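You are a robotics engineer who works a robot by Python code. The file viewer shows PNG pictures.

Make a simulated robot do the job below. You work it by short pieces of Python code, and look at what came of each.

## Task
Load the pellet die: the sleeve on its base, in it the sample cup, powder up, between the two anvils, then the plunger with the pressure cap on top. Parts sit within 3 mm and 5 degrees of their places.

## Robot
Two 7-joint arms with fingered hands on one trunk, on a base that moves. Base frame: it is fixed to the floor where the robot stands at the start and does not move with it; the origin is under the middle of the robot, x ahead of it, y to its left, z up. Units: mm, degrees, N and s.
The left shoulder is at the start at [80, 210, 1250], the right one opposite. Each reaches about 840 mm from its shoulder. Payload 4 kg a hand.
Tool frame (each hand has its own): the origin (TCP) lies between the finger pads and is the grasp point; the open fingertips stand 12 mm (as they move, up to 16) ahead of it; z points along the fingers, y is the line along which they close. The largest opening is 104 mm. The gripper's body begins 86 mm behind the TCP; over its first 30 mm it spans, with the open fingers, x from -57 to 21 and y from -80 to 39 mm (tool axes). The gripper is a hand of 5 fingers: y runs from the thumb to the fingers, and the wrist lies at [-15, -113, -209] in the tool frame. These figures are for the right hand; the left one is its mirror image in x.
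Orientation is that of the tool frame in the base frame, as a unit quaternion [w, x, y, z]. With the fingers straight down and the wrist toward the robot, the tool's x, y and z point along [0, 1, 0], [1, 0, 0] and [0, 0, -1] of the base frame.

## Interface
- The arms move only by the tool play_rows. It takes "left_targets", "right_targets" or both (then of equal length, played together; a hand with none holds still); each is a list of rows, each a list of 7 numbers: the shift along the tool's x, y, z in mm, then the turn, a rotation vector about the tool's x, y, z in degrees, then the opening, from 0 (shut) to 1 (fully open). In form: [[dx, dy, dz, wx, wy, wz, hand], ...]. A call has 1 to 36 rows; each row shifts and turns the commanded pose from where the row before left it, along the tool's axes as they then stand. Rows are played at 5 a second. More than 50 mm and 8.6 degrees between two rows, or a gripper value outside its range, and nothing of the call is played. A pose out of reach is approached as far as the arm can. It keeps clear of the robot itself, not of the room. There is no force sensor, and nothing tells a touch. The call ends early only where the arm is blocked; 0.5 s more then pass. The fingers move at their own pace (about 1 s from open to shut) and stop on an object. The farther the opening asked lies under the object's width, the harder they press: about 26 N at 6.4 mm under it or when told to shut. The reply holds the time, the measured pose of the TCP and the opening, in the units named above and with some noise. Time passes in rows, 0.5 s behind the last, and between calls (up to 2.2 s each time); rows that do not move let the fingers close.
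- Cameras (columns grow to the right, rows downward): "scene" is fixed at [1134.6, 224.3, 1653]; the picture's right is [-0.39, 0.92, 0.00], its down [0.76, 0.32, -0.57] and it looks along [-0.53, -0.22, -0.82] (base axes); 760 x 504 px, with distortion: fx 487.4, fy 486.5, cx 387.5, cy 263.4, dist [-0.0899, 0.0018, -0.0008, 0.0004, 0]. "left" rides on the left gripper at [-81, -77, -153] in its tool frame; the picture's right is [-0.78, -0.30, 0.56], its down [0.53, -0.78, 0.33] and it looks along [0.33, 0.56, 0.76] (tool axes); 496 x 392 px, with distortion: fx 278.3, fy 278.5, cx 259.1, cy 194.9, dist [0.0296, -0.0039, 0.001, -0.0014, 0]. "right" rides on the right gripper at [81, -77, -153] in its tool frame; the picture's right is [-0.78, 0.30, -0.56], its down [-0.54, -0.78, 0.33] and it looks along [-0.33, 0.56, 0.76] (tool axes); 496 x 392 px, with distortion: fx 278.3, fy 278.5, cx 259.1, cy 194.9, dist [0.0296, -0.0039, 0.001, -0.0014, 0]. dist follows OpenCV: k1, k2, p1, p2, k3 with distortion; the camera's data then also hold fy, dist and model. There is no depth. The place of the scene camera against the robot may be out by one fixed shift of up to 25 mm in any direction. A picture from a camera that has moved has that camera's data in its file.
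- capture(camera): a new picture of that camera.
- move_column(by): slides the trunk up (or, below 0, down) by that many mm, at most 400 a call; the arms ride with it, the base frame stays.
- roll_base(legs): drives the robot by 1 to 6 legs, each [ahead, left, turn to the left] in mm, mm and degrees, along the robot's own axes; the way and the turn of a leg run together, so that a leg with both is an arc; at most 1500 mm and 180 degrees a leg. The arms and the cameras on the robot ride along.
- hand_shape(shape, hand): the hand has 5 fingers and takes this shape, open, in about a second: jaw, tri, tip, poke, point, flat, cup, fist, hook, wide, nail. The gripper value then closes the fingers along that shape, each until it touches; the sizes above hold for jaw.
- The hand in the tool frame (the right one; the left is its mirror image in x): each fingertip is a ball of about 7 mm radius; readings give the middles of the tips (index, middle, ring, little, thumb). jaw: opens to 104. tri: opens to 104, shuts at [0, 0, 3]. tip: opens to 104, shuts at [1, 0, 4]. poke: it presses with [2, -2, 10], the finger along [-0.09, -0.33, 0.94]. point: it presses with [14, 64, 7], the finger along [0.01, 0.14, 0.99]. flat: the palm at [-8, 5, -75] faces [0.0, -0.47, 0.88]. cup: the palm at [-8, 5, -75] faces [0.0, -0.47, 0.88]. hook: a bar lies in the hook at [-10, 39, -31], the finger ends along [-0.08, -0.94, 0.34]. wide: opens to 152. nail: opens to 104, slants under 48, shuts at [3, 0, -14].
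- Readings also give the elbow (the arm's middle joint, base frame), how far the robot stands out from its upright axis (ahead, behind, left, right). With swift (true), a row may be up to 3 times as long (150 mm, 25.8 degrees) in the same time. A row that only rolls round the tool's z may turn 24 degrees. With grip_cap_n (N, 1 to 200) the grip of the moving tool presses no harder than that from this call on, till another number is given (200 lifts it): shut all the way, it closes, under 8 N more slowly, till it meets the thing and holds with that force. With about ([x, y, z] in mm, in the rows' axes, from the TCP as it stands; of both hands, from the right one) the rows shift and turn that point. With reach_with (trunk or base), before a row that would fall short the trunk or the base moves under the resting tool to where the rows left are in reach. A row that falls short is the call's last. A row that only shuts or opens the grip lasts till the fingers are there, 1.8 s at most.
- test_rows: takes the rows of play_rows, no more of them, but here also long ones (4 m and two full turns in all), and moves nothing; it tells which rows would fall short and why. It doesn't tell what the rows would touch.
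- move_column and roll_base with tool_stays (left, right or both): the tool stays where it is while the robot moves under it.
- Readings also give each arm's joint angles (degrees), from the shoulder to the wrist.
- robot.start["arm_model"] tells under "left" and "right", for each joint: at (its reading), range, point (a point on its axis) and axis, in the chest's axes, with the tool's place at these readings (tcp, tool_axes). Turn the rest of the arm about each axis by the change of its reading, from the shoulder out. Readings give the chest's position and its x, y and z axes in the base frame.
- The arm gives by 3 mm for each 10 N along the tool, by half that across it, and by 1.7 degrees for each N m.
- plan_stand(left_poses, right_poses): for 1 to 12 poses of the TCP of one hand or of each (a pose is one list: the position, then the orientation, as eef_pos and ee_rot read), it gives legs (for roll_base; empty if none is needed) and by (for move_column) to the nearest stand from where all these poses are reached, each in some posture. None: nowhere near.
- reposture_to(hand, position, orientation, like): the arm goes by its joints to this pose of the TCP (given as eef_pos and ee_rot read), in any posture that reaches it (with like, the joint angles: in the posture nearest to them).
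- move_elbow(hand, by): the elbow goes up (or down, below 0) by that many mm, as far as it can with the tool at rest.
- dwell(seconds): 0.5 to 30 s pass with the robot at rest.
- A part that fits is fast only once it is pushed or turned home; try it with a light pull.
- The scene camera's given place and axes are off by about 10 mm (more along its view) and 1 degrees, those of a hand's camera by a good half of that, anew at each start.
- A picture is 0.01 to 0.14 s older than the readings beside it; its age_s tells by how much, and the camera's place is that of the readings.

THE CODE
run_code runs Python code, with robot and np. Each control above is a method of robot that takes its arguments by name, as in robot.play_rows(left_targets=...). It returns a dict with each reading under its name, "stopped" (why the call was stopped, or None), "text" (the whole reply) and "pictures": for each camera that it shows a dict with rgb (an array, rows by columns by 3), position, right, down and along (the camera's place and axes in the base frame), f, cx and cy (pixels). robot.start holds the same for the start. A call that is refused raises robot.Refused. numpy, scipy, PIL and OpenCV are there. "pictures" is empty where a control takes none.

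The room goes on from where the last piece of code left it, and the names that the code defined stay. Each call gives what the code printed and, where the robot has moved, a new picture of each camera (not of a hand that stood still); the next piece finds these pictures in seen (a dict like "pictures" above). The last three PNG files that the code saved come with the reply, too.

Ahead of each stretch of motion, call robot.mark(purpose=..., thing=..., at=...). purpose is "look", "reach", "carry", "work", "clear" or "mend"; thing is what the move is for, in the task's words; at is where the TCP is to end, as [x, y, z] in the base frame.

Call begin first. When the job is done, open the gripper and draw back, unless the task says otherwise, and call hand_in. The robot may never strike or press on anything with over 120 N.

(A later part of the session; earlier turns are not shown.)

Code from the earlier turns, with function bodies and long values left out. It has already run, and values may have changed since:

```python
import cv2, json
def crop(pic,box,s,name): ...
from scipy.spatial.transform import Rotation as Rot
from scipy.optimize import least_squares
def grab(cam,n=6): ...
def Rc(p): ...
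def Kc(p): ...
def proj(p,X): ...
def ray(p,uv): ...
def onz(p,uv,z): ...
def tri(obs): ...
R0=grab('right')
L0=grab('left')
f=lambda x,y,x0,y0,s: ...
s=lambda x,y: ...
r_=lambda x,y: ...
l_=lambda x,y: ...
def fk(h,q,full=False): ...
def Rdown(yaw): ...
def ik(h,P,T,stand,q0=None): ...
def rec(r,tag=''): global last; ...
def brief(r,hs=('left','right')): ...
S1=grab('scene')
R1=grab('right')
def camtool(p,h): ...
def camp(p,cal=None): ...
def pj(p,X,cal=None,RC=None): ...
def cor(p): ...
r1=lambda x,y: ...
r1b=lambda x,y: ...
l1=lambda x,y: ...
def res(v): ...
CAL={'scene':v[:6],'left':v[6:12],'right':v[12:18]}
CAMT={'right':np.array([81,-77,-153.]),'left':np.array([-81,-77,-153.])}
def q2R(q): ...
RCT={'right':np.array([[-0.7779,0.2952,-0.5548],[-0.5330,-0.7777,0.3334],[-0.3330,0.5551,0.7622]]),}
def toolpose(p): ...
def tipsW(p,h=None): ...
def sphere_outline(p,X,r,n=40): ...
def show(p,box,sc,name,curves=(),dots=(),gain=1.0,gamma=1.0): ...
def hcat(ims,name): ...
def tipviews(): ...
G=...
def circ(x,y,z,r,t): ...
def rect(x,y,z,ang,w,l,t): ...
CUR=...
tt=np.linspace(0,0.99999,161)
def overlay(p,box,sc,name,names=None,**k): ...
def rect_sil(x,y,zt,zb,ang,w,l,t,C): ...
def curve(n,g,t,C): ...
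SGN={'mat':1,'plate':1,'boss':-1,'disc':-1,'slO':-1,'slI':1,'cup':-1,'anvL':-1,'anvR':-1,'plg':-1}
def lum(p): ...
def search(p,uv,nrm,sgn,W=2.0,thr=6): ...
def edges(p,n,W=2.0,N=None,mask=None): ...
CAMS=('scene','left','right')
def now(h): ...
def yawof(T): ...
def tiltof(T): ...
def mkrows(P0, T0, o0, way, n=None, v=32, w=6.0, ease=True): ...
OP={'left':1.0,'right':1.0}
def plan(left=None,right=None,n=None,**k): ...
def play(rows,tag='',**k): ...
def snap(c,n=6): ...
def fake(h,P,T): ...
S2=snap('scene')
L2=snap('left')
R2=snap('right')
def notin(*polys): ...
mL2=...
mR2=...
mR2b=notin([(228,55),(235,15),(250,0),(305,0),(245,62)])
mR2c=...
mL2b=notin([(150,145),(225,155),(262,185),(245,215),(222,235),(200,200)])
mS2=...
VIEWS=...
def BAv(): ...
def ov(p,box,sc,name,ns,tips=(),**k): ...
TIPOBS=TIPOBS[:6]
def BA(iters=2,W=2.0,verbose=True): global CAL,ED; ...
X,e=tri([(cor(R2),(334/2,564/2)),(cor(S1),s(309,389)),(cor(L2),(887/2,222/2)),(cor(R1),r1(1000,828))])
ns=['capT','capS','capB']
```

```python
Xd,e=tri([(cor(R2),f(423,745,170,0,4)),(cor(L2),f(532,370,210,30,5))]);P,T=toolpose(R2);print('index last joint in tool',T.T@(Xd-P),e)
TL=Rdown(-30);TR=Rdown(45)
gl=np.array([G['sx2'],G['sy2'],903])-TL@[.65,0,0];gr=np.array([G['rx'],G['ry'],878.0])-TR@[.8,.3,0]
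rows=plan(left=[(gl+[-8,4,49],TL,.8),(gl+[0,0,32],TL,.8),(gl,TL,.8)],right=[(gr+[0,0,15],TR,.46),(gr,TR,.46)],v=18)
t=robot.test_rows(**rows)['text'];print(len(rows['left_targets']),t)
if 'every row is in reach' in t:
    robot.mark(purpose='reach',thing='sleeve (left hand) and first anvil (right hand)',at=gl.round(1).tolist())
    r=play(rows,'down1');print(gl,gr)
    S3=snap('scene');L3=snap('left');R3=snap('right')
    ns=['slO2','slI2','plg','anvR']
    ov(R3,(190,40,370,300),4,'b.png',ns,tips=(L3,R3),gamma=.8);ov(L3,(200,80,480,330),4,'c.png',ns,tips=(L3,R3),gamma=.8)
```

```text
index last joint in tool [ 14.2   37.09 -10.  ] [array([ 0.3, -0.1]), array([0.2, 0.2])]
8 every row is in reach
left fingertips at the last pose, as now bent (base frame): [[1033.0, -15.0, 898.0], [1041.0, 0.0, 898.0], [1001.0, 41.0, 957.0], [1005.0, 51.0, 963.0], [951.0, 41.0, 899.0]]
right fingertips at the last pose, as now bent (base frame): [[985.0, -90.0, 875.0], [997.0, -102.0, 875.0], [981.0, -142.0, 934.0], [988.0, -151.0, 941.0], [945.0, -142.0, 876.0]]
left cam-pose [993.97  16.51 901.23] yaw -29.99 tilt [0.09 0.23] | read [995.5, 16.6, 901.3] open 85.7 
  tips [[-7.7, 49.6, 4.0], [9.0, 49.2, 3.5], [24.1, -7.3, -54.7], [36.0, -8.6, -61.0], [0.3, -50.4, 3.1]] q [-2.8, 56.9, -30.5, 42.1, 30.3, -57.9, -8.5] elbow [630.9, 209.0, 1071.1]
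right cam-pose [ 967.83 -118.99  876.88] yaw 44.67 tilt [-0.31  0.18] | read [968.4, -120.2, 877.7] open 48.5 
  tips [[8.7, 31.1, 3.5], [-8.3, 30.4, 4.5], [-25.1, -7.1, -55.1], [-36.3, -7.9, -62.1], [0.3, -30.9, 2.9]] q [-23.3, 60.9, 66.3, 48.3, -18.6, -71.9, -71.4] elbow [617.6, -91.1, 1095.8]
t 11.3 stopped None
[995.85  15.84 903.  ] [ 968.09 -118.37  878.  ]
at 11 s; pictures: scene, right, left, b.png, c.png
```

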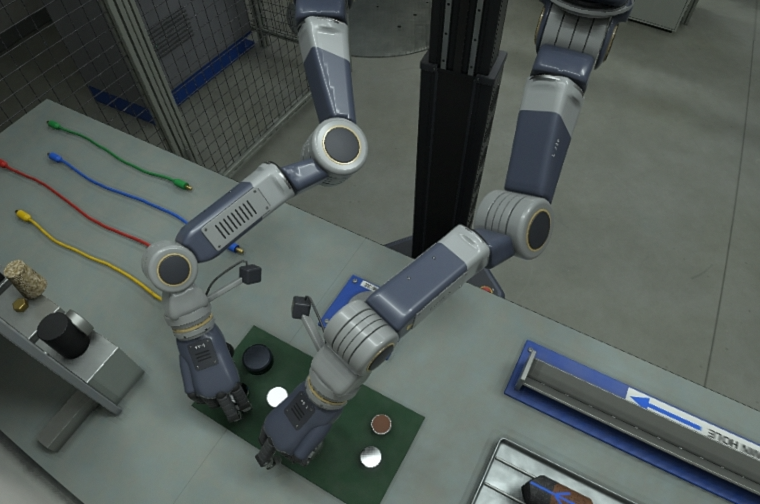

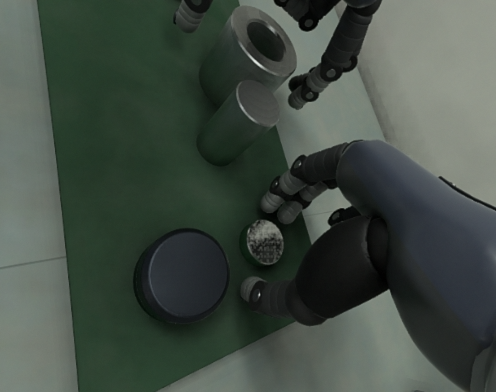

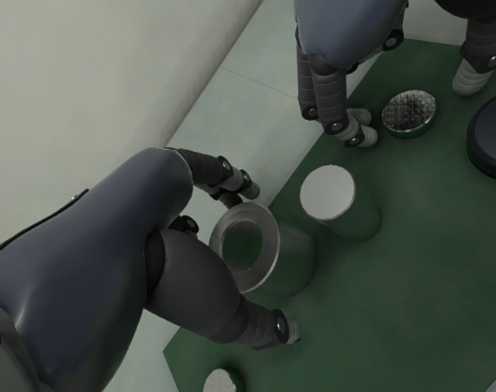

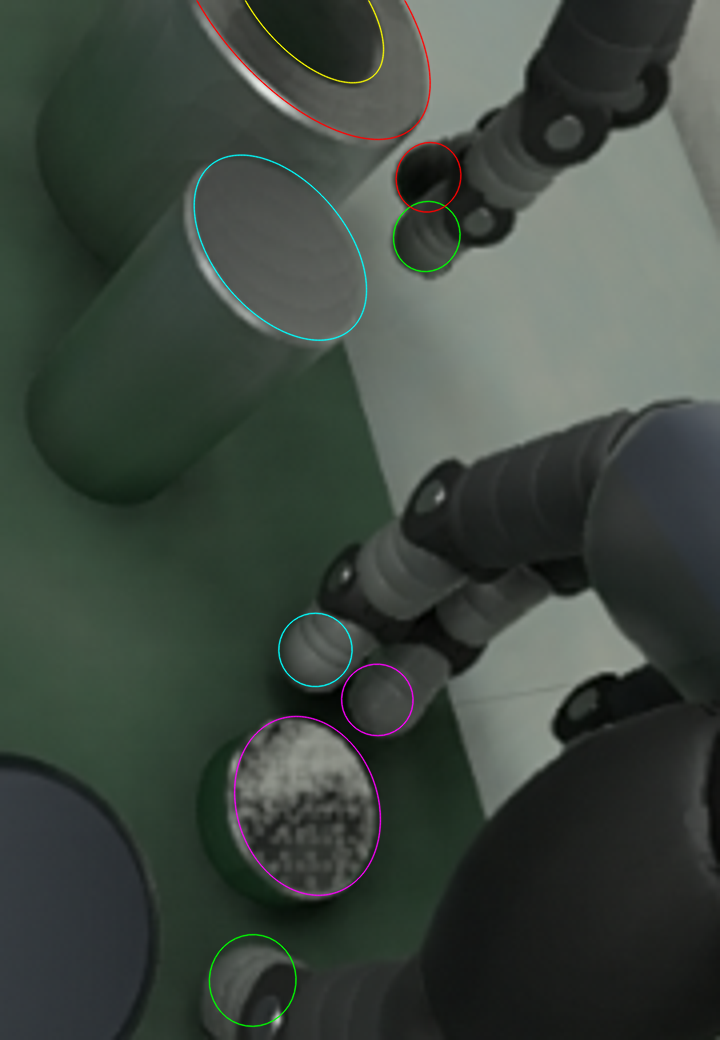

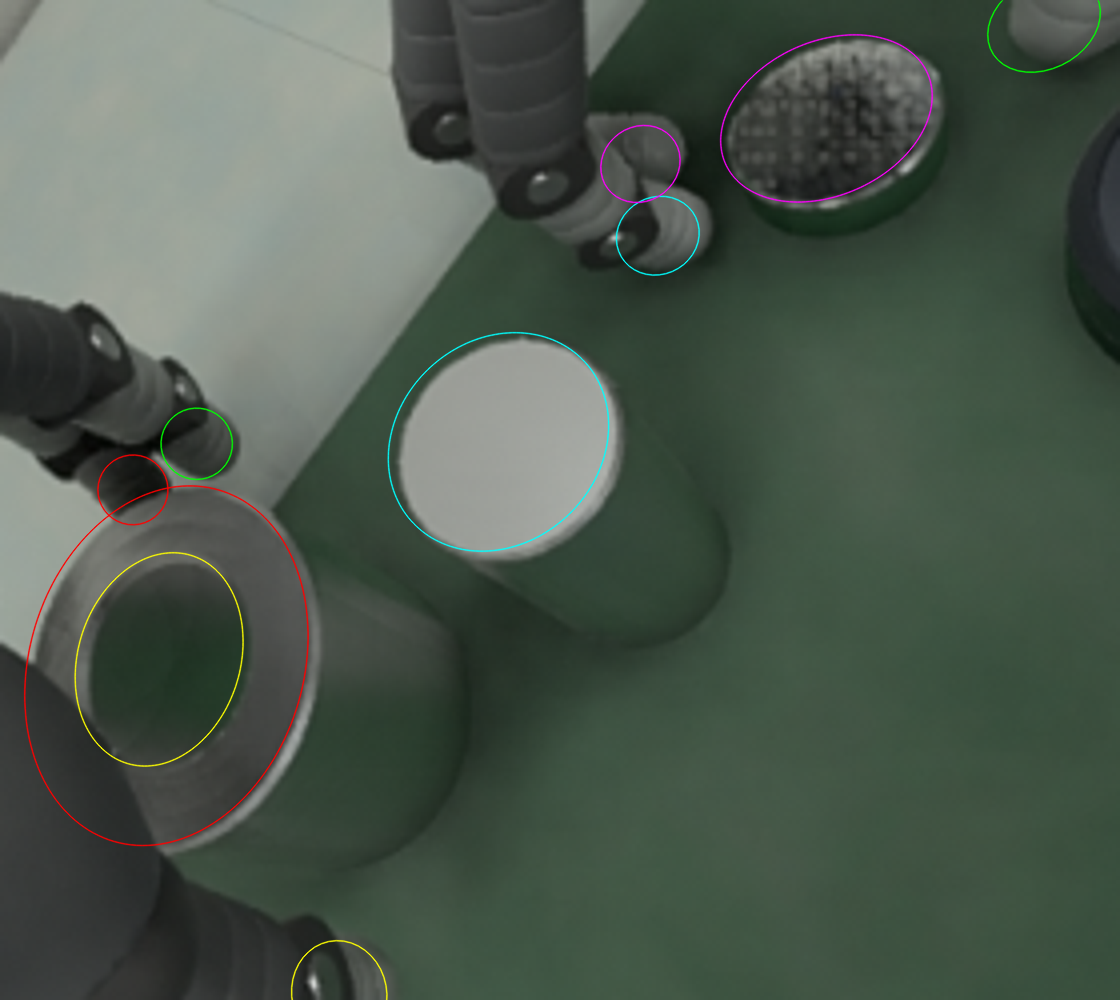

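```python
# each hand picture gets its own camera pose 'RC'; the mount links it to the two noisy readings
def camp(p,cal=None):
    if cal is None and 'RC' in p: return p['RC']
    e=(cal or CAL)[p['cam']]; R=Rc(p)
    return Rot.from_rotvec(np.radians(e[3:])).as_matrix()@R, p['position']+R.T@e[:3]
def pert(RC,d): R,C=RC; return Rot.from_rotvec(np.radians(d[3:])).as_matrix()@R, C+d[:3]
def tool_from_cam(h,RC,e):
    R=Rot.from_rotvec(np.radians(e[3:])).as_matrix().T@RC[0];C=RC[1]-R.T@e[:3];T=R.T@RCT[h];return C-T@CAMT[h],T
def toolfit(p): return tool_from_cam(p['cam'],camp(p),CAL[p['cam']])
def toolmeas(p):
    h=p['cam'];return [toolpose(p),(np.array(p['rd'][h+'_eef_pos']),q2R(p['rd'][h+'_ee_rot']))]
def tipsW(p):
    P,T=toolfit(p);return P+np.array(p['rd'][p['cam']+'_fingertips'])@T.T
TIP2=[(R0,R0,i,TIPOBS[i][2]) for i in range(3)]+[(L0,L0,i,TIPOBS[3+i][2]) for i in range(3)]
TIP2+=[(p,q,i,f(*xy,*o,sc)) for p,q,i,xy,o,sc in[(R2,L2,0,(281,192),(170,0),4),(R2,R2,0,(392,805),(170,0),4),(R2,R2,1,(462,853),(170,0),4),
   (L2,R2,0,(594,371),(210,30),5),(L2,R2,1,(569,300),(210,30),5),(L2,L2,0,(207,805),(210,30),5),(L2,L2,1,(120,863),(210,30),5),
   (R3,R3,0,(315,652),(190,40),4),(R3,R3,1,(378,701),(190,40),4),(R3,L3,0,(427,240),(190,40),4),(L3,R3,0,(673,226),(200,80),4),(L3,R3,1,(648,151),(200,80),4),(L3,L3,0,(204,441),(200,80),4)]]
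class Tr(dict):
    def __getitem__(s_,k): s_.used.add(k);return dict.__getitem__(s_,k)
def BA(iters=2,W=2.0,verbose=True,fixed=()):
    global ED
    for it in range(iters):
        ED=[e for p,ns,mk in VIEWS for n in ns for e in [edges(p,n,W,mask=mk)] if e]
        hv=[];[hv.append(p) for p,_,_ in VIEWS if p['cam']!='scene' and not any(p is q for q in hv)]
        for p in hv: p['RC']=camp(p)
        ks=[k for k in G if k not in fixed];ix={k:18+i for i,k in enumerate(ks)};o=18+len(ks);vi={id(p):o+6*i for i,p in enumerate(hv)};N=o+6*len(hv)
        ci={c:6*i for i,c in enumerate(CAMS)}
        def cam_of(p,d): return camp(p,{'scene':CAL['scene']+d[:6]}) if p['cam']=='scene' else pert(p['RC'],d[vi[id(p)]:vi[id(p)]+6])
        def cidx(p): return list(range(6)) if p['cam']=='scene' else list(range(vi[id(p)],vi[id(p)]+6))
        def mnt(h,d): return CAL[h]+d[ci[h]:ci[h]+6]
        blocks=[]
        for e in ED:
            g=Tr(G);g.used=set();curve(e['n'],g,e['t'],camp(e['p'])[1]);u=[k for k in g.used if k in ix]
            def fn(d,e=e,u=u):
                g=dict(G)
                for k in u:g[k]+=d[ix[k]]
                RC=cam_of(e['p'],d);return ((pj(e['p'],curve(e['n'],g,e['t'],RC[1]),RC=RC)-e['e'])*e['nrm']).sum(1)/.3
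            blocks.append((fn,cidx(e['p'])+[ix[k] for k in u],0.3 if e['n'] in('mat','plate','disc') else .15))
        for p in hv:
            def fn(d,p=p):
                P,T=tool_from_cam(p['cam'],cam_of(p,d),mnt(p['cam'],d))
                return np.concatenate([np.r_[(P-Pm)/.7,np.degrees(Rot.from_matrix(T@Tm.T).as_rotvec())/.15] for Pm,Tm in toolmeas(p)])
            blocks.append((fn,cidx(p)+list(range(ci[p['cam']],ci[p['cam']]+6)),1))
        for p,q,i,uv in TIP2:
            def fn(d,p=p,q=q,i=i,uv=uv):
                P,T=tool_from_cam(q['cam'],cam_of(q,d),mnt(q['cam'],d));X=P+T@np.array(q['rd'][q['cam']+'_fingertips'][i])
                return (pj(p,X,RC=cam_of(p,d))[0]-uv)/1.0
            blocks.append((fn,sorted(set(cidx(p)+cidx(q)+list(range(ci[q['cam']],ci[q['cam']]+6)))),1))
        blocks.append((lambda d:np.r_[(CAL['scene']+d[:6])/[30,30,30,1,1,1],mnt('left',d)/[9,9,9,.6,.6,.6],mnt('right',d)/[9,9,9,.6,.6,.6]],list(range(18)),1))
        for gn in range(3):
            H=np.eye(N)*1e-4;b=np.zeros(N);z=np.zeros(N);RS=[]
            for fn,idx,wt in blocks:
                r0=fn(z);J=np.zeros((len(r0),len(idx)));RS.append(r0)
                for j,k in enumerate(idx):
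                    d=z.copy();d[k]=1e-3;J[:,j]=(fn(d)-r0)/1e-3
                w=wt/np.sqrt(1+(r0/1.5)**2);H[np.ix_(idx,idx)]+=J.T@(J*w[:,None]);b[idx]+=J.T@(w*r0)
            d=-np.linalg.solve(H,b)
            for p in hv:p['RC']=cam_of(p,d)
            for c in CAMS:CAL[c]=mnt(c,d)
            for k in ks:G[k]+=d[ix[k]]
    if verbose:
        BAv();print('sd',np.sqrt(np.diag(np.linalg.inv(H)))[:18])
        for p in hv:
            P,T=toolfit(p);print(p['cam'],P,'yaw %.2f'%yawof(T),tiltof(T)[:2],'d',[(Pm-P).round(1).tolist() for Pm,_ in toolmeas(p)],' '.join('%s:%.1f/%.1f'%(e['n'],np.median(x)*.3,np.std(x)*.3) for e,x in zip(ED,RS) if e['p'] is p))
        print('tips',[x.round(1).tolist() for x in RS[len(ED)+len(hv):-1]])
mL3=notin([(0,245),(150,145),(225,155),(262,185),(245,215),(222,235),(252,300),(303,312),(303,345),(215,348),(150,315),(130,392),(0,392)],[(292,0),(496,0),(496,100),(455,100),(445,45),(400,55),(380,150),(340,152),(298,120)],[(205,200),(275,200),(290,230),(250,290),(215,280)])
mL3b=notin([(0,245),(150,145),(185,225),(222,252),(252,300),(303,312),(303,345),(215,348),(150,315),(130,392),(0,392)])
mR3=notin([(258,200),(275,172),(350,138),(496,190),(496,392),(420,370),(385,295),(310,330),(238,303),(238,276),(295,275),(300,235),(280,225)],[(215,0),(380,0),(360,70),(300,112),(265,135)])
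VIEWS+=[(L3,['mat'],mL3),(L3,['plg','anvR','slO2','anvL'],mL3b),(R3,['mat'],mR3),(R3,['plg','anvR','slO2'],None)]
BA(2,W=4,verbose=False);BA(2,W=1.5)
ns=['mat','slO2','slI2','plg','anvR']
ov(R3,(190,40,370,320),4,'b.png',ns,tips=(L3,R3),gamma=.8);ov(L3,(200,50,496,350),4,'c.png',ns,tips=(L3,R3),gamma=.8)
```

```text
{'scene': [-2.9, 7.66, 28.91, -0.13, 0.42, -0.41], 'left': [1.43, -3.99, -1.51, 0.15, 0.37, -0.53], 'right': [-7.72, 0.81, -6.54, -0.07, -0.33, 0.14]}
{'mx': 953.47, 'my': -4.02, 'ma': -6.51, 'mw': 169.98, 'ml': 339.8, 'mz': 861.62, 'px': 754.95, 'py': 18.47, 'pa': -6.56, 'pw': 119.92, 'pl': 140.32, 'pz': 866.2, 'bx': 754.92, 'by': 18.58, 'bz': 887.52, 'br': 14.44, 'dz': 880.94, 'dr': 39.83, 'sx': 935.01, 'sy': 45.38, 'sz': 917.47, 'sR': 28.56, 'sr': 16.98, 'cx': 927.38, 'cy': 115.6, 'cz': 871.56, 'cr': 15.95, 'lx': 979.2, 'ly': 120.48, 'az': 873.77, 'ar': 15.89, 'rx': 969.4, 'ry': -116.7, 'ux': 963.33, 'uy': -37.2, 'uz': 921.81, 'ur': 15.71, 'tz': 860.15, 'sx2': 997.68, 'sy2': 17.08, 'kx': 904.53, 'ky': -118.2, 'kz': 882.65, 'kr': 22.0}
sd [1.34 1.96 0.96 0.14 0.09 0.08 0.45 0.42 0.6  0.09 0.09 0.08 0.39 0.41 0.61 0.08 0.08 0.08]
right [ 443.66 -121.42 1151.  ] yaw 0.05 [0.   0.01] d [[0.1, -0.1, -0.9], [0.3, 0.1, 0.4]] mat:-0.0/0.2 plate:0.1/0.1 boss:-0.2/0.2 disc:-0.2/0.1 slO:-0.1/0.3 slI:0.3/0.4 cup:0.0/0.4 anvL:-0.0/0.2 anvR:-0.1/0.1 plg:-0.4/0.6
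left [ 549.89  221.45 1157.68] yaw -0.08 [-0.02  0.08] d [[0.6, 0.1, 0.2], [-0.2, -0.3, -0.3]] mat:-0.0/0.1 plate:0.0/0.2 boss:-0.2/0.2 disc:-0.2/0.1 slO:-0.2/0.3 slI:0.3/0.3 cup:-0.0/0.3 anvL:-0.1/0.2 plg:-0.4/0.4
right [ 753.17 -121.2  1150.51] yaw 0.07 [-0.07  0.15] d [[-1.2, -0.5, 0.3], [0.5, 0.2, -0.1]] mat:0.0/0.1 plate:-0.1/0.1 boss:0.2/0.1 disc:0.2/0.1 slO:-0.1/0.3 slI:0.3/0.4 cup:0.0/0.3 anvL:0.1/0.2 anvR:0.1/0.2 plg:0.0/0.2
left [ 858.36  221.88 1156.65] yaw -0.11 [-0.08  0.19] d [[-0.1, 0.4, 0.2], [0.0, 0.2, 0.1]] mat:-0.0/0.1 slO:0.1/0.2 slI:-0.2/0.5 cup:-0.1/0.1 anvL:0.1/0.2
left [934.74  45.07 955.38] yaw -29.96 [ 0.07 -0.24] d [[0.6, 0.1, 0.8], [-0.7, -0.3, 0.1]] mat:-0.0/0.1 plg:0.0/0.3 anvR:0.0/0.3 slO2:0.1/0.4
right [ 968.03 -116.99  915.61] yaw 45.16 [0.18 0.15] d [[-0.2, 0.1, -0.1], [0.7, 0.1, 0.6]] mat:0.0/0.1 plg:-0.2/0.6 anvR:-0.0/0.4 cup:0.0/0.1 anvL:-0.0/0.3 slO2:-0.2/0.3
left [994.86  16.24 901.31] yaw -30.01 [0.08 0.27] d [[-0.9, 0.3, -0.1], [0.6, 0.4, -0.0]] mat:-0.0/0.1 plg:0.0/0.6 anvR:-0.2/0.3 slO2:-0.2/0.4 anvL:-0.0/0.2
right [ 968.43 -119.    878.15] yaw 44.64 [-0.26  0.22] d [[-0.6, 0.0, -1.3], [-0.0, -1.2, -0.5]] mat:0.0/0.1 plg:-0.3/0.3 anvR:-0.1/0.2 slO2:-0.0/0.4
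tips [[-0.5, 0.9], [0.1, 0.3], [0.3, 0.8], [1.0, 0.2], [-0.5, 0.2], [-0.0, 0.4], [0.2, -1.1], [0.5, 0.7], [-0.2, 0.5], [-0.6, 0.1], [0.9, 0.4], [-0.8, -0.6], [0.4, -0.5], [0.6, 0.1], [0.5, 0.5], [0.1, -0.4], [-1.2, 0.9], [0.5, 1.5], [-0.5, 0.1]]
at 11 s; pictures: b.png, c.png
```

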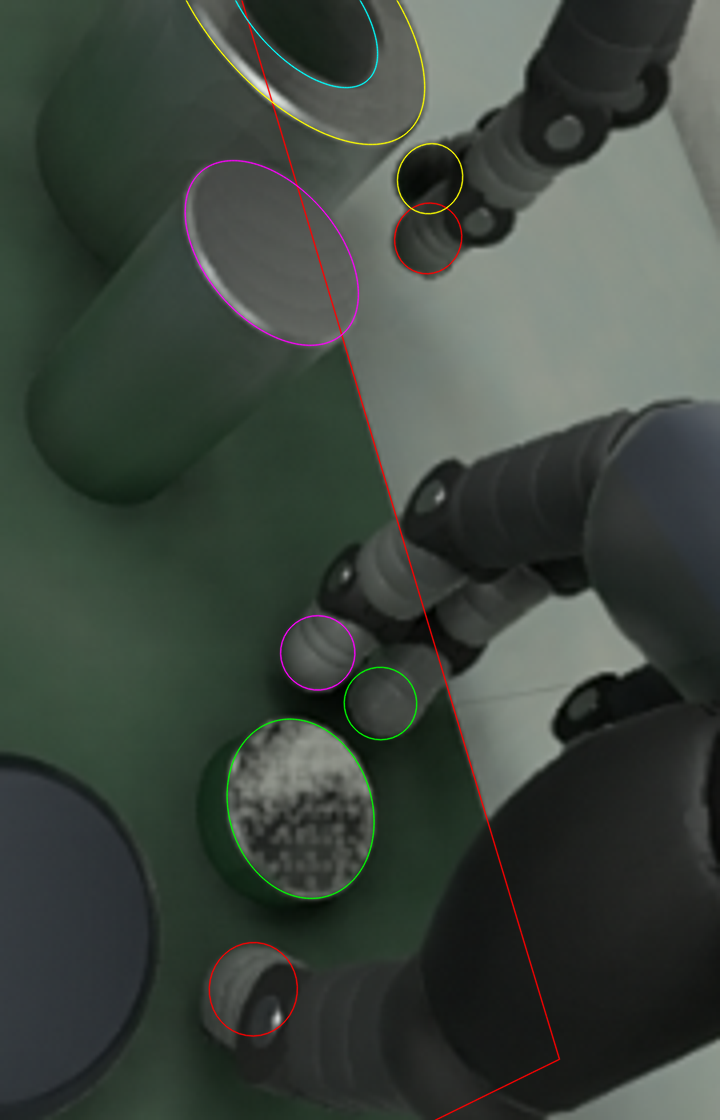

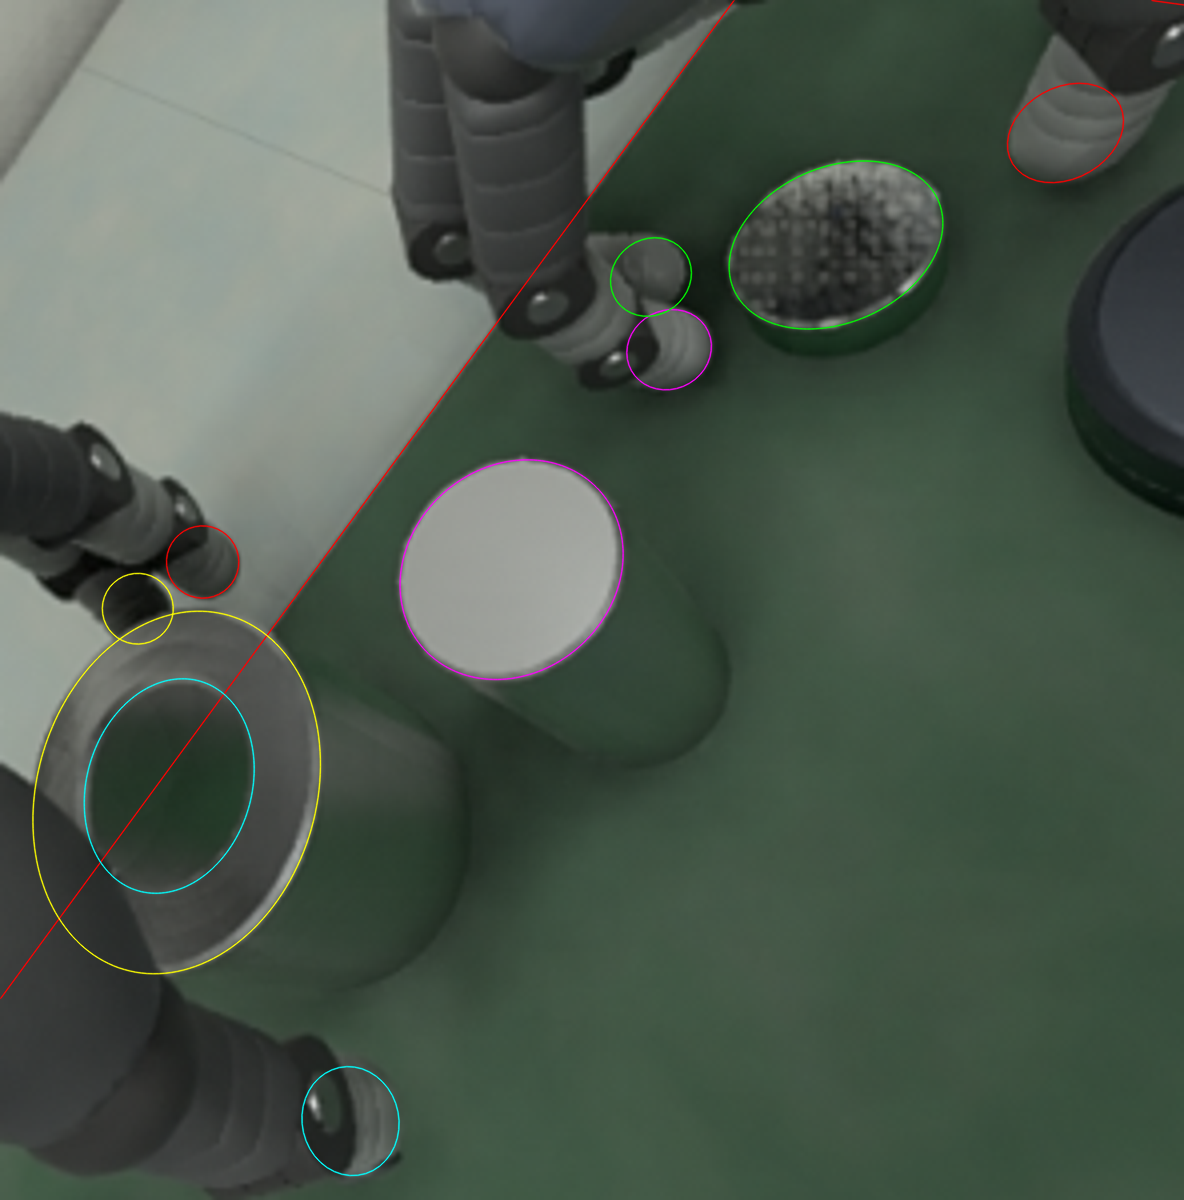

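```python
EST={}
def setest(p): EST[p['cam']]=toolfit(p)
def avgpose(l): return np.mean([x[0] for x in l],0),Rot.from_matrix([x[1] for x in l]).mean().as_matrix()
def plan(left=None,right=None,n=None,**k):
    W={h:w for h,w in(('left',left),('right',right)) if w}
    n=n or max(len(mkrows(*EST[h],OP[h],W[h],**k)) for h in W)
    return {h+'_targets':mkrows(*EST[h],OP[h],W[h],n=n,**k) for h in W}
def play(rows,tag='',**k):
    r=rec(robot.play_rows(**rows,**k),tag)
    for h in('left','right'):
        if h+'_targets' in rows:
            OP[h]=rows[h+'_targets'][-1][6];P,T=EST[h]=avgpose([now(h),(np.array(r[h+'_eef_pos']),q2R(r[h+'_ee_rot']))])
            print(h,P,'yaw %.2f'%yawof(T),'tilt',tiltof(T)[:2],'open',r[h+'_opening'],'\n  tips',[r[h+'_fingertips'][i] for i in(0,1,4)],'q',r[h+'_joint angles'],'elbow',r[h+'_elbow'])
    print('t',r['time_s'],'stopped',r['stopped']);return r
def hold(o,n=1): return [[0,0,0,0,0,0,o] for _ in range(n)]
setest(L3);setest(R3)
gl=np.array([G['sx2'],G['sy2'],900.5])-TL@[.65,.3,0];gr=np.array([G['rx'],G['ry'],875.5])-TR@[.4,.7,0]
rows=plan(left=[(gl,TL,.68)],n=2);rows['left_targets']+=hold(.58)+hold(0.)
robot.mark(purpose='reach',thing='sleeve',at=gl.round(1).tolist())
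r=play(rows,'gripsleeve')
rows=plan(right=[(gr,TR,.40)],n=2);rows['right_targets']+=hold(.34)+hold(0.)
robot.mark(purpose='reach',thing='first anvil',at=gr.round(1).tolist())
r=play(rows,'gripanvil',grip_cap_n=12)
S4=snap('scene');L4=snap('left');R4=snap('right')
VIEWS+=[(L4,['mat'],mL3),(L4,['plg','anvL'],mL3b),(R4,['mat'],mR3),(R4,['plg'],None)]
BA(1,W=5,verbose=False);BA(2,W=1.5,verbose=False)
for p in(L4,R4): setest(p);P,T=toolfit(p);print(P,yawof(T),tiltof(T),tipsW(p)[[0,1,4]])
ns=['mat','slO2','slI2','plg','anvR']
ov(R4,(190,0,370,320),4,'b.png',ns,tips=(L4,R4),gamma=.8);ov(L4,(200,50,496,350),4,'c.png',ns,tips=(L4,R4),gamma=.8)
```

```text
left [997.55  16.72 899.94] yaw -30.04 tilt [0.12 0.21] open 46.1 
  tips [[-9.2, 31.5, 3.8], [8.8, 31.4, 3.9], [-0.3, -33.1, 2.9]] q [-2.9, 57.2, -30.4, 41.4, 30.4, -57.5, -8.8] elbow [631.5, 210.6, 1072.5]
t 13.5 stopped None
right [ 968.7  -118.1   875.66] yaw 45.17 tilt [-0.14 -0.34] open 27.6 
  tips [[8.8, 20.9, 4.2], [-8.2, 20.9, 3.9], [0.2, -19.5, 2.6]] q [-23.2, 60.6, 66.4, 48.1, -18.0, -71.6, -72.2] elbow [619.2, -91.7, 1095.9]
t 15.5 stopped None
[996.69  16.29 900.03] -30.075095759982084 [0.09 0.19 0.  ] [[1019.32   -7.45  896.12]
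 [1028.26    8.18  896.02]
 [ 967.88   32.62  897.26]]
[ 968.66 -117.81  875.91] 45.17065037322427 [-0.1  -0.28 -0.  ] [[ 977.17  -96.79  871.72]
 [ 989.23 -108.78  872.1 ]
 [ 954.78 -131.5   873.27]]
at 15 s; pictures: scene, right, left, b.png, c.png
```

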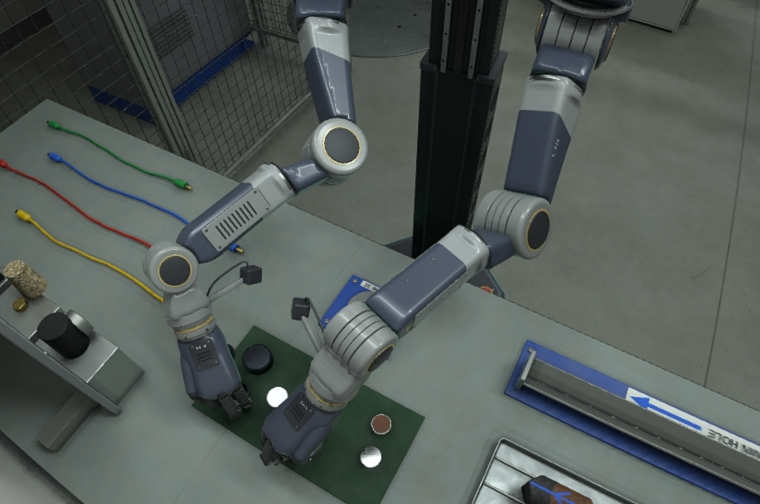

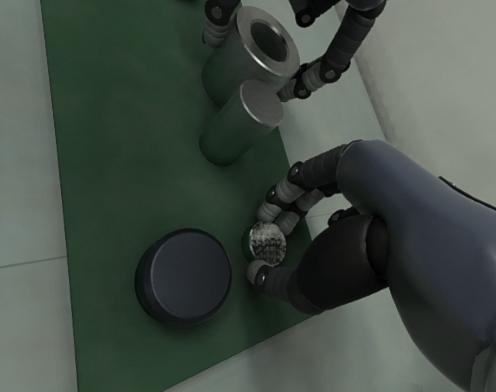

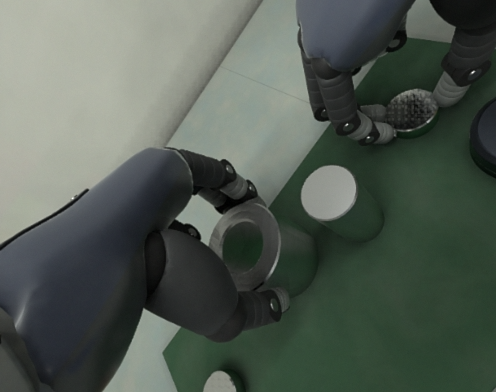

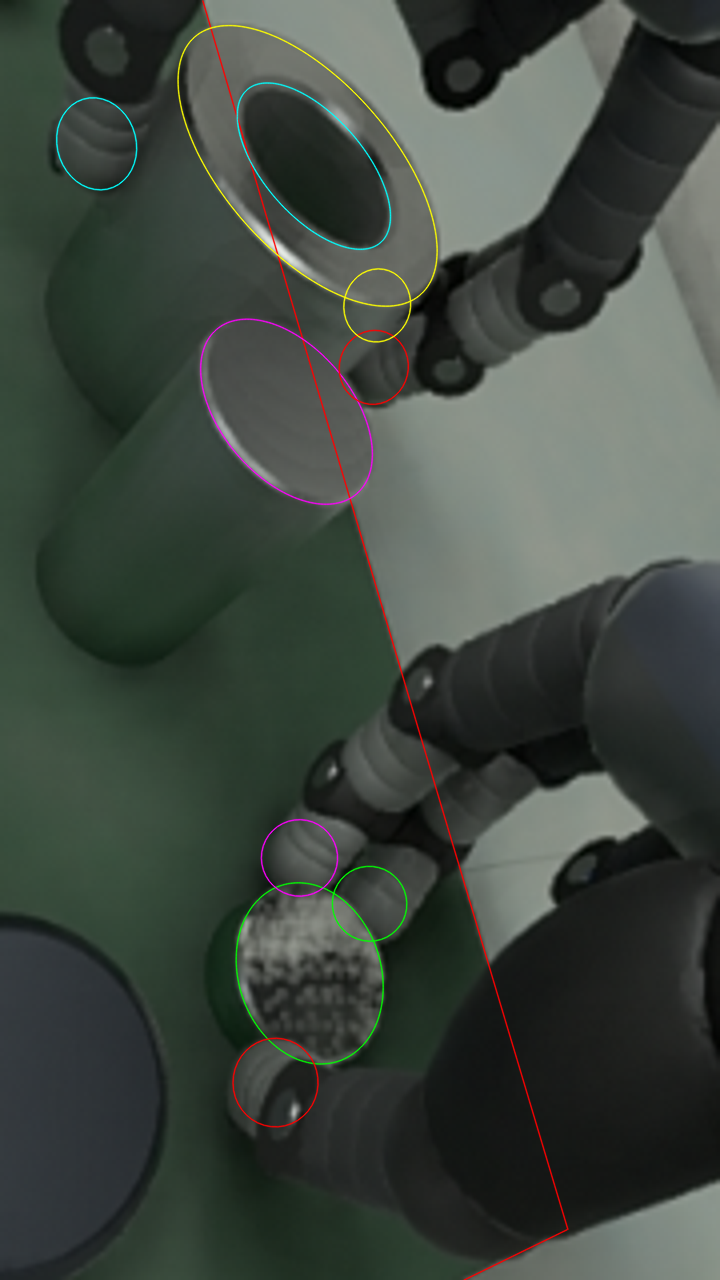

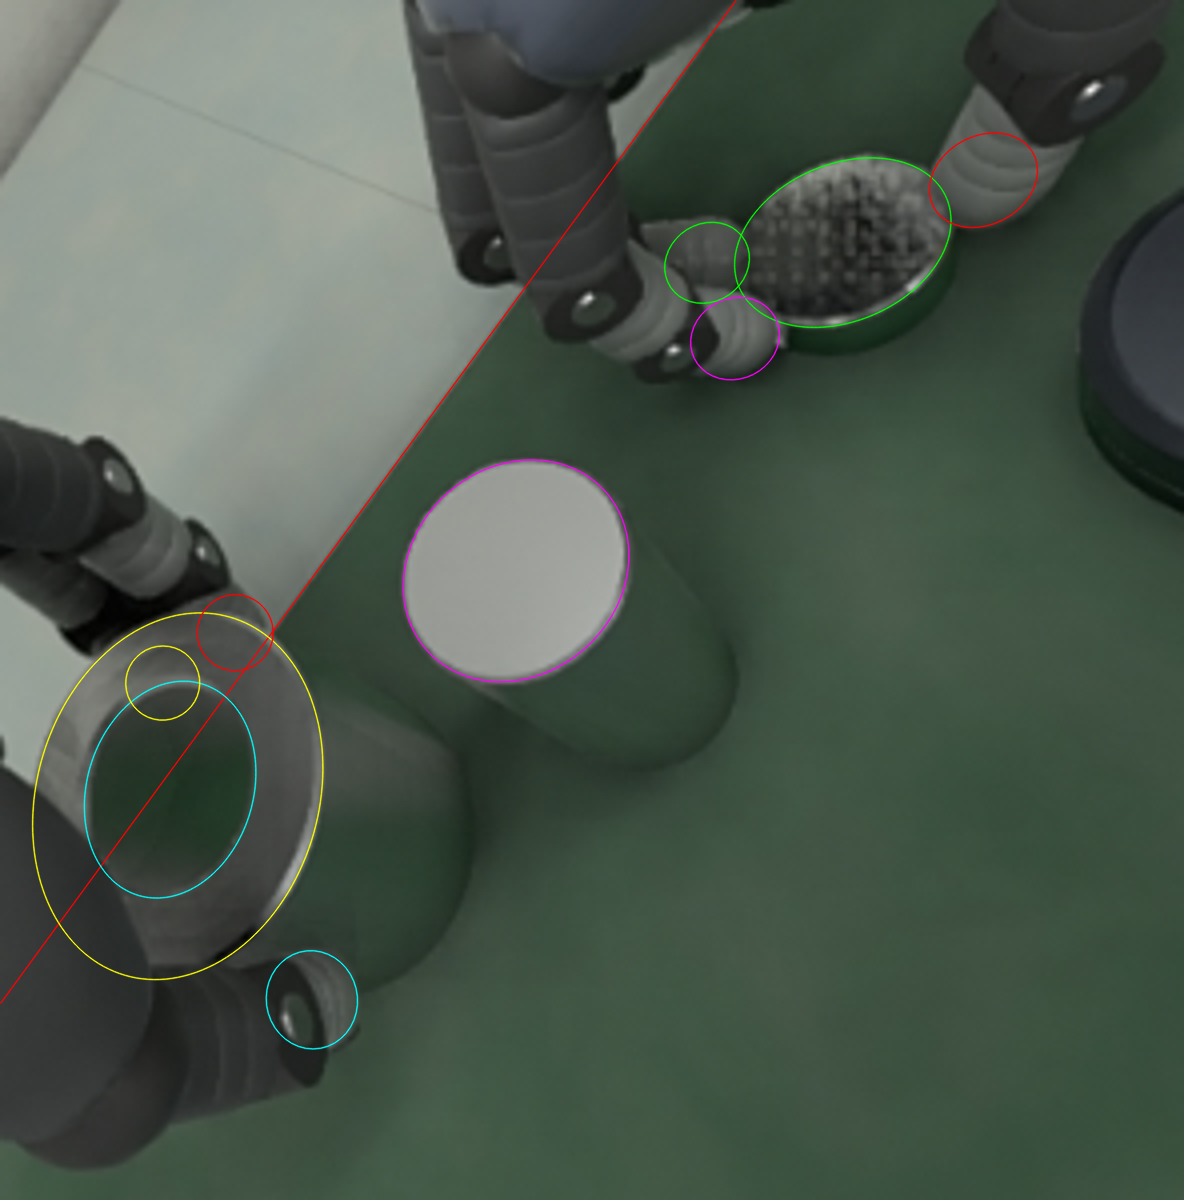

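```python
PL,_=EST['left'];PR,_=EST['right']
off=np.array([G['sx2'],G['sy2'],G['mz']])-PL;print('sleeve bottom from TCP',off)
tl=np.array([G['bx'],G['by'],G['bz']+14])-off
rows=plan(left=[(PL+[0,0,35],TL,0),(PL+[-25,3,72],TL,0),(PL+[-100,5,76],TL,0),(tl+[12,0,22],TL,0),(tl,TL,0)],
          right=[(PR+[0,0,30],TR,0),(PR+[-25,-5,65],TR,0),([850,-135,948],TR,0),([780,-138,945],TR,0)],v=26)
t=robot.test_rows(**rows)['text'];print(len(rows['left_targets']),t)
if 'every row is in reach' in t:
    robot.mark(purpose='carry',thing='sleeve (left hand); first anvil waits in the right',at=tl.round(1).tolist())
    r=play(rows,'carry1');print(tl)
    S5=snap('scene');L5=snap('left');R5=snap('right')
    ov(R5,(0,0,496,392),2,'b.png',['plate','disc','boss'],gamma=.8);ov(L5,(0,0,496,392),2,'c.png',['plate','disc','boss','mat'],gamma=.8)
```

```text
sleeve bottom from TCP [  1.27   0.81 -38.55]
15 every row is in reach
left fingertips at the last pose, as now bent (base frame): [[777.0, -6.0, 936.0], [786.0, 9.0, 936.0], [761.0, 42.0, 1006.0], [766.0, 53.0, 1010.0], [725.0, 34.0, 937.0]]
right fingertips at the last pose, as now bent (base frame): [[789.0, -116.0, 941.0], [800.0, -129.0, 941.0], [793.0, -160.0, 1003.0], [800.0, -169.0, 1009.0], [766.0, -151.0, 942.0]]
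left [753.85  18.36 939.37] yaw -29.93 tilt [-0.06 -0.18] open 44.5 
  tips [[-9.2, 31.5, 3.8], [8.8, 31.4, 3.9], [-0.3, -33.1, 2.9]] q [11.4, 21.1, -42.6, 109.4, 11.4, -87.1, 7.6] elbow [481.4, 240.4, 965.5]
right [ 779.42 -135.78  943.05] yaw 45.10 tilt [0.17 0.1 ] open 26.5 
  tips [[9.2, 19.7, 4.2], [-9.0, 19.7, 3.1], [0.2, -19.5, 2.6]] q [-51.0, 48.3, 78.7, 104.8, -12.0, -103.2, -77.1] elbow [513.4, -23.9, 1047.7]
t 19.0 stopped None
[753.8   17.71 939.9 ]
at 19 s; pictures: scene, right, left, b.png, c.png
```

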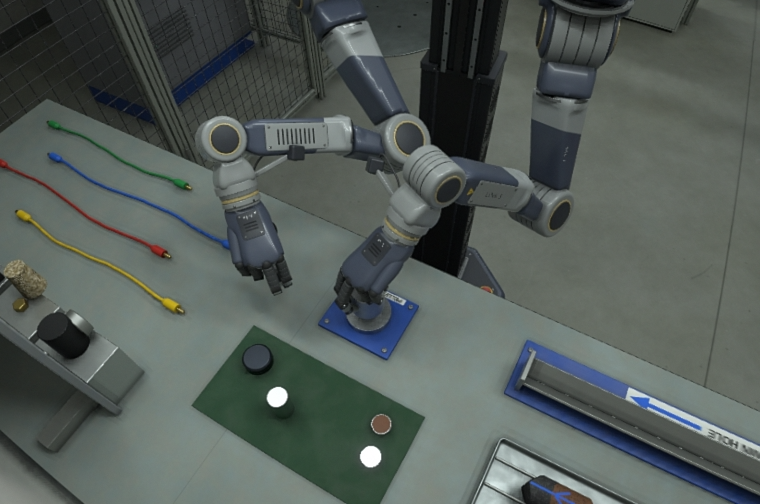

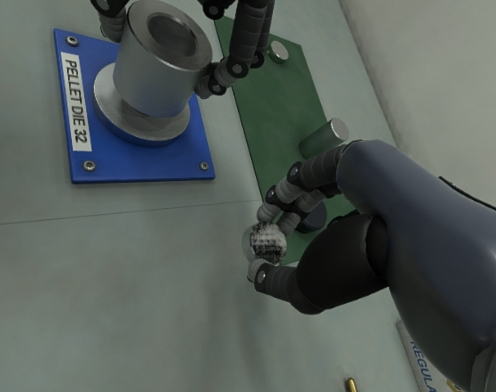

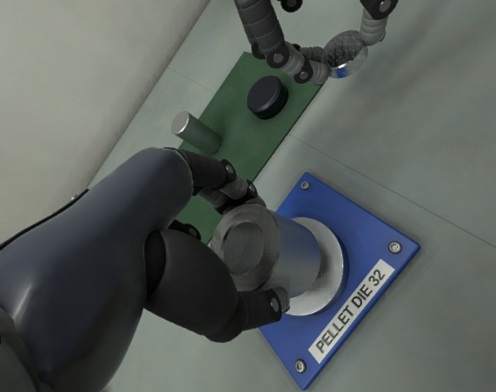

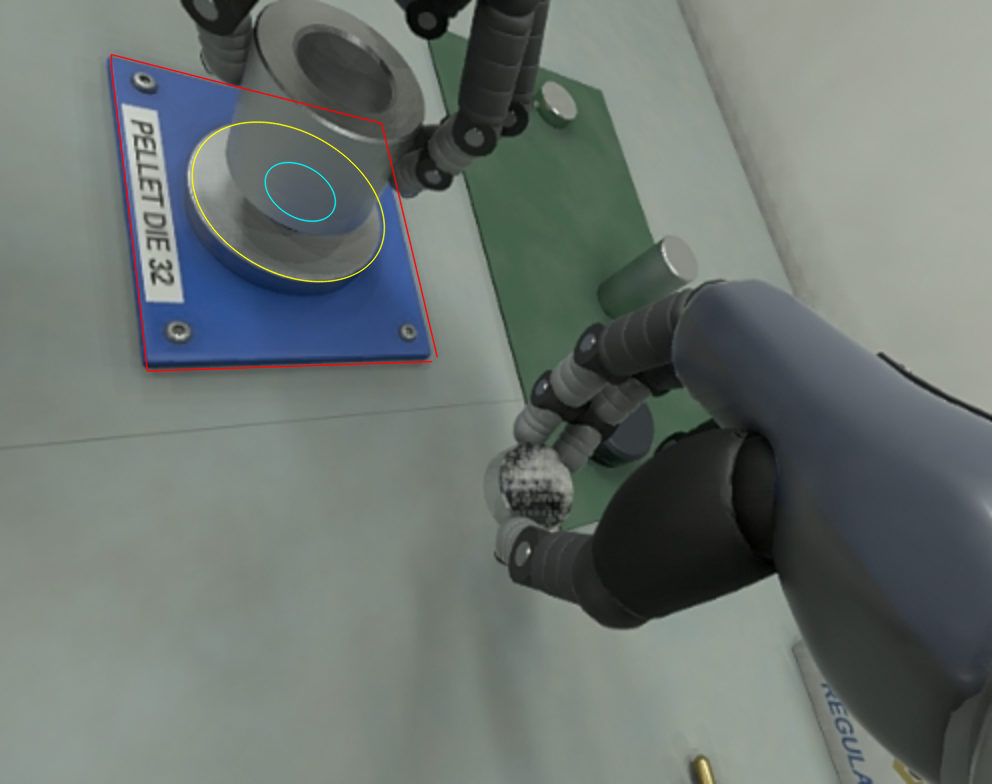

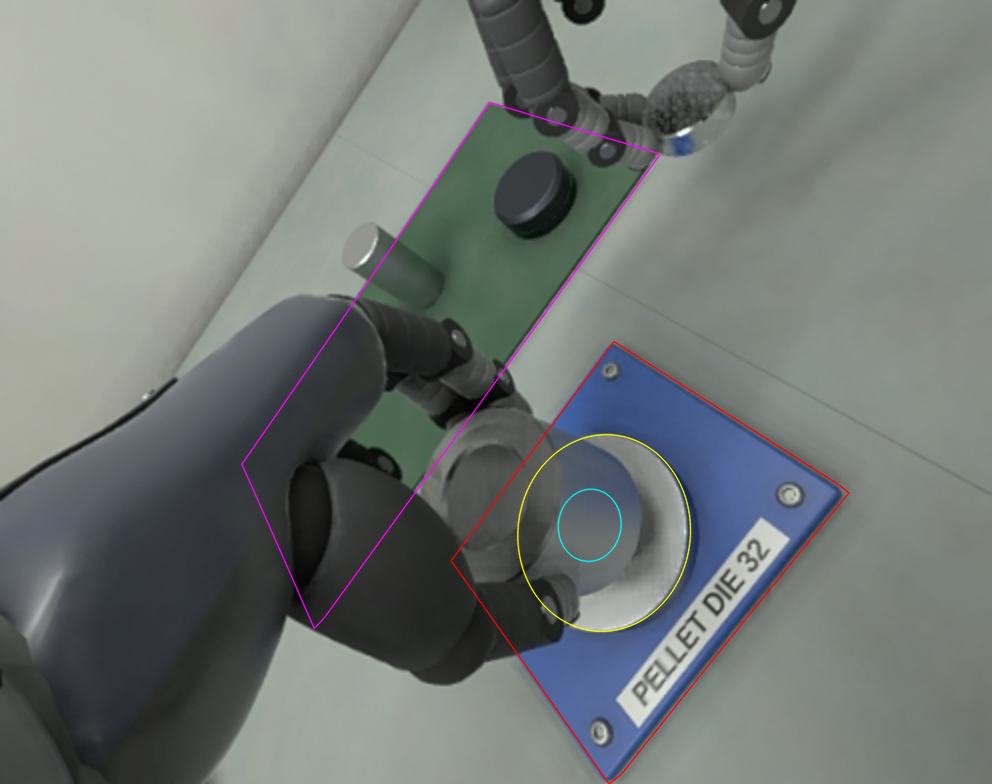

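```python
a_=onz(cor(L5),[(768/2,517/2),(789/2,538/2),(640/2,726/2),(617/2,702/2)],G['pz']);print(a_)
c_=a_.mean(0);G.update(qx=c_[0],qy=c_[1],qw=np.linalg.norm(a_[0]-a_[1]),ql=np.linalg.norm(a_[1]-a_[2]),qz=G['pz']+.2)
CUR['label']=lambda g,t:rect(g['qx'],g['qy'],g['qz'],g['pa'],g['qw'],g['ql'],t);SGN['label']=-1
def edges(p,n,W=2.0,N=None,mask=None):
    R,C=camp(p);N=N or (120 if n=='mat' else 72 if n in('plate','disc','slO','label') else 40)
    t=(np.arange(N)+.5)/N
    if n in('mat','plate','label'): t=t[np.abs((t*4)%1-.5)<(.46 if n!='label' else .36)]
    X=curve(n,G,t,C);front=((X-C)@R[2])>0.55*np.linalg.norm(X-C,axis=1);t=t[front];X=X[front]
    if len(t)==0: return None
    uv=pj(p,X);d=pj(p,curve(n,G,t+1e-4,C))-uv;d/=np.linalg.norm(d,axis=1)[:,None];nrm=np.c_[-d[:,1],d[:,0]]
    e,ok,m=search(p,uv,nrm,SGN[n],W,thr=8)
    if mask is not None: ok&=mask(uv)
    if ok.sum()<5:return None
    return dict(p=p,n=n,t=t[ok],e=e[ok],nrm=nrm[ok])
HL=[(0,245),(150,145),(225,155),(262,185),(262,215),(222,235),(252,285),(292,285),(292,322),(215,348),(150,315),(130,392),(0,392)]
HR=[(255,205),(275,172),(350,138),(496,190),(496,392),(420,370),(385,295),(310,330),(240,290),(238,225),(262,222)]
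mL5=notin(HL,[(205,235),(240,200),(300,220),(325,262),(305,298),(230,300)],[(230,0),(400,0),(385,45),(350,82),(295,86),(250,60)],[(168,108),(195,108),(225,140),(215,158),(168,135)])
mR5=notin(HR,[(88,0),(280,0),(265,65),(225,98),(195,100),(175,120),(130,115),(110,85),(115,48),(98,35)],[(295,145),(335,115),(352,130),(310,160)])
VIEWS+=[(L5,['mat','plate','disc','label'],mL5),(L5,['plg'],None),(R5,['mat','plate','disc','label'],mR5),(R5,['plg','anvL'],None),(L0,['label'],None),(R0,['label'],None),(R1,['label'],None)]
BA(2,W=4,verbose=False);BA(2,W=1.5)
ov(R5,(40,0,280,200),4,'b.png',['plate','disc','boss','label','mat'],gamma=.8);ov(L5,(190,160,440,392),4,'c.png',['plate','disc','boss','label','mat'],gamma=.8)
```

```text
[[704.1  -21.78 866.04]
 [694.48 -19.09 866.04]
 [704.23  70.66 866.04]
 [715.72  70.59 866.04]]
{'scene': [-2.91, 7.75, 28.45, -0.13, 0.4, -0.43], 'left': [2.08, -3.8, -2.02, 0.09, 0.48, -0.56], 'right': [-7.7, 0.92, -6.64, -0.12, -0.35, 0.09]}
{'mx': 953.64, 'my': -3.83, 'ma': -6.54, 'mw': 170.07, 'ml': 339.97, 'mz': 861.61, 'px': 755.01, 'py': 18.8, 'pa': -6.54, 'pw': 119.92, 'pl': 140.19, 'pz': 866.09, 'bx': 755.03, 'by': 18.79, 'bz': 887.31, 'br': 14.46, 'dz': 880.76, 'dr': 39.9, 'sx': 935.17, 'sy': 45.55, 'sz': 917.37, 'sR': 28.59, 'sr': 16.99, 'cx': 927.62, 'cy': 115.84, 'cz': 871.47, 'cr': 15.96, 'lx': 979.46, 'ly': 120.68, 'az': 873.66, 'ar': 15.9, 'rx': 969.47, 'ry': -116.67, 'ux': 963.52, 'uy': -37.12, 'uz': 921.52, 'ur': 15.69, 'tz': 860.12, 'sx2': 997.83, 'sy2': 17.16, 'kx': 904.53, 'ky': -118.2, 'kz': 882.65, 'kr': 22.0, 'qx': 704.22, 'qy': 24.65, 'qw': 12.32, 'ql': 90.53, 'qz': 867.47}
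sd [1.31 1.88 0.9  0.13 0.09 0.07 0.39 0.36 0.57 0.07 0.07 0.07 0.35 0.37 0.59 0.07 0.07 0.07]
right [ 443.48 -121.26 1150.77] yaw 0.06 [0.01 0.05] d [[0.2, -0.3, -0.7], [0.5, -0.0, 0.6]] mat:-0.0/0.2 plate:0.1/0.2 boss:-0.1/0.3 disc:-0.2/0.1 slO:-0.1/0.3 slI:0.3/0.4 cup:0.1/0.4 anvL:0.0/0.2 anvR:-0.1/0.1 plg:-0.2/0.6 label:-0.1/0.2
left [ 550.03  221.62 1157.46] yaw -0.07 [-0.01  0.11] d [[0.5, -0.1, 0.4], [-0.3, -0.4, -0.1]] mat:-0.1/0.1 plate:0.0/0.1 boss:-0.2/0.2 disc:-0.1/0.1 slO:-0.2/0.3 slI:0.3/0.3 cup:-0.0/0.3 anvL:-0.1/0.2 plg:-0.4/0.3 label:-0.2/0.2
right [ 753.05 -121.15 1150.4 ] yaw 0.07 [-0.06  0.18] d [[-1.0, -0.6, 0.4], [0.6, 0.1, -0.0]] mat:-0.0/0.1 plate:-0.2/0.1 boss:0.2/0.2 disc:0.2/0.1 slO:-0.1/0.3 slI:0.3/0.4 cup:0.0/0.3 anvL:0.1/0.2 anvR:0.1/0.2 plg:0.0/0.2 label:0.0/0.1
left [ 858.44  222.   1156.61] yaw -0.09 [-0.07  0.2 ] d [[-0.2, 0.3, 0.3], [-0.0, 0.1, 0.2]] mat:-0.0/0.1 slO:0.1/0.2 slI:-0.2/0.5 cup:-0.1/0.1 anvL:0.1/0.2
left [935.16  45.31 955.25] yaw -29.97 [ 0.08 -0.24] d [[0.2, -0.1, 1.0], [-1.2, -0.5, 0.3]] mat:0.0/0.1 plg:-0.0/0.3 anvR:-0.1/0.3 slO2:0.1/0.4
right [ 968.06 -116.97  915.4 ] yaw 45.16 [0.17 0.13] d [[-0.2, 0.0, 0.2], [0.6, 0.1, 0.8]] mat:0.0/0.1 plg:-0.3/0.6 anvR:-0.0/0.4 cup:-0.0/0.1 anvL:-0.0/0.3 slO2:-0.2/0.3
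left [995.36  16.45 901.19] yaw -30.02 [0.07 0.27] d [[-1.4, 0.1, 0.0], [0.1, 0.1, 0.1]] mat:-0.0/0.1 plg:0.1/0.6 anvR:-0.2/0.3 slO2:-0.2/0.3 anvL:0.0/0.2
right [ 968.49 -118.96  877.93] yaw 44.64 [-0.27  0.19] d [[-0.7, -0.0, -1.0], [-0.1, -1.2, -0.2]] mat:0.0/0.1 plg:-0.2/0.3 anvR:-0.1/0.3 slO2:-0.0/0.4
left [996.81  16.41 900.03] yaw -30.09 [0.08 0.18] d [[0.5, -0.2, 0.4], [0.7, 1.0, -0.7]] mat:-0.0/0.1 plg:0.3/0.6 anvL:-0.0/0.4
right [ 968.58 -117.73  875.71] yaw 45.17 [-0.09 -0.28] d [[-0.7, -0.8, -0.7], [0.9, 0.0, 0.6]] mat:0.0/0.1 plg:-0.3/0.3
left [753.17  17.67 939.5 ] yaw -29.91 [-0.05 -0.18] d [[0.7, 0.4, 0.6], [0.6, 0.9, -0.9]] mat:-0.0/0.1 plate:0.0/0.1 disc:0.0/0.1 label:0.1/0.1 plg:-0.2/0.3
right [ 780.1  -136.38  944.41] yaw 45.10 [0.2  0.01] d [[-0.8, 1.1, -1.9], [-0.6, 0.1, -0.8]] mat:-0.0/0.1 plate:0.1/0.2 disc:-0.1/0.1 label:0.1/0.1 plg:-0.3/0.5 anvL:-0.1/0.2
tips [[-0.7, 0.9], [-0.1, 0.4], [0.2, 0.8], [0.7, 0.2], [-0.7, 0.3], [-0.2, 0.4], [0.4, -1.2], [0.4, 0.8], [-0.3, 0.5], [-0.5, 0.2], [1.0, 0.6], [-1.1, -0.5], [0.1, -0.5], [0.4, 0.1], [0.3, 0.5], [0.3, -0.5], [-1.2, 1.0], [0.6, 1.6], [-0.7, 0.2]]
at 19 s; pictures: b.png, c.png
```

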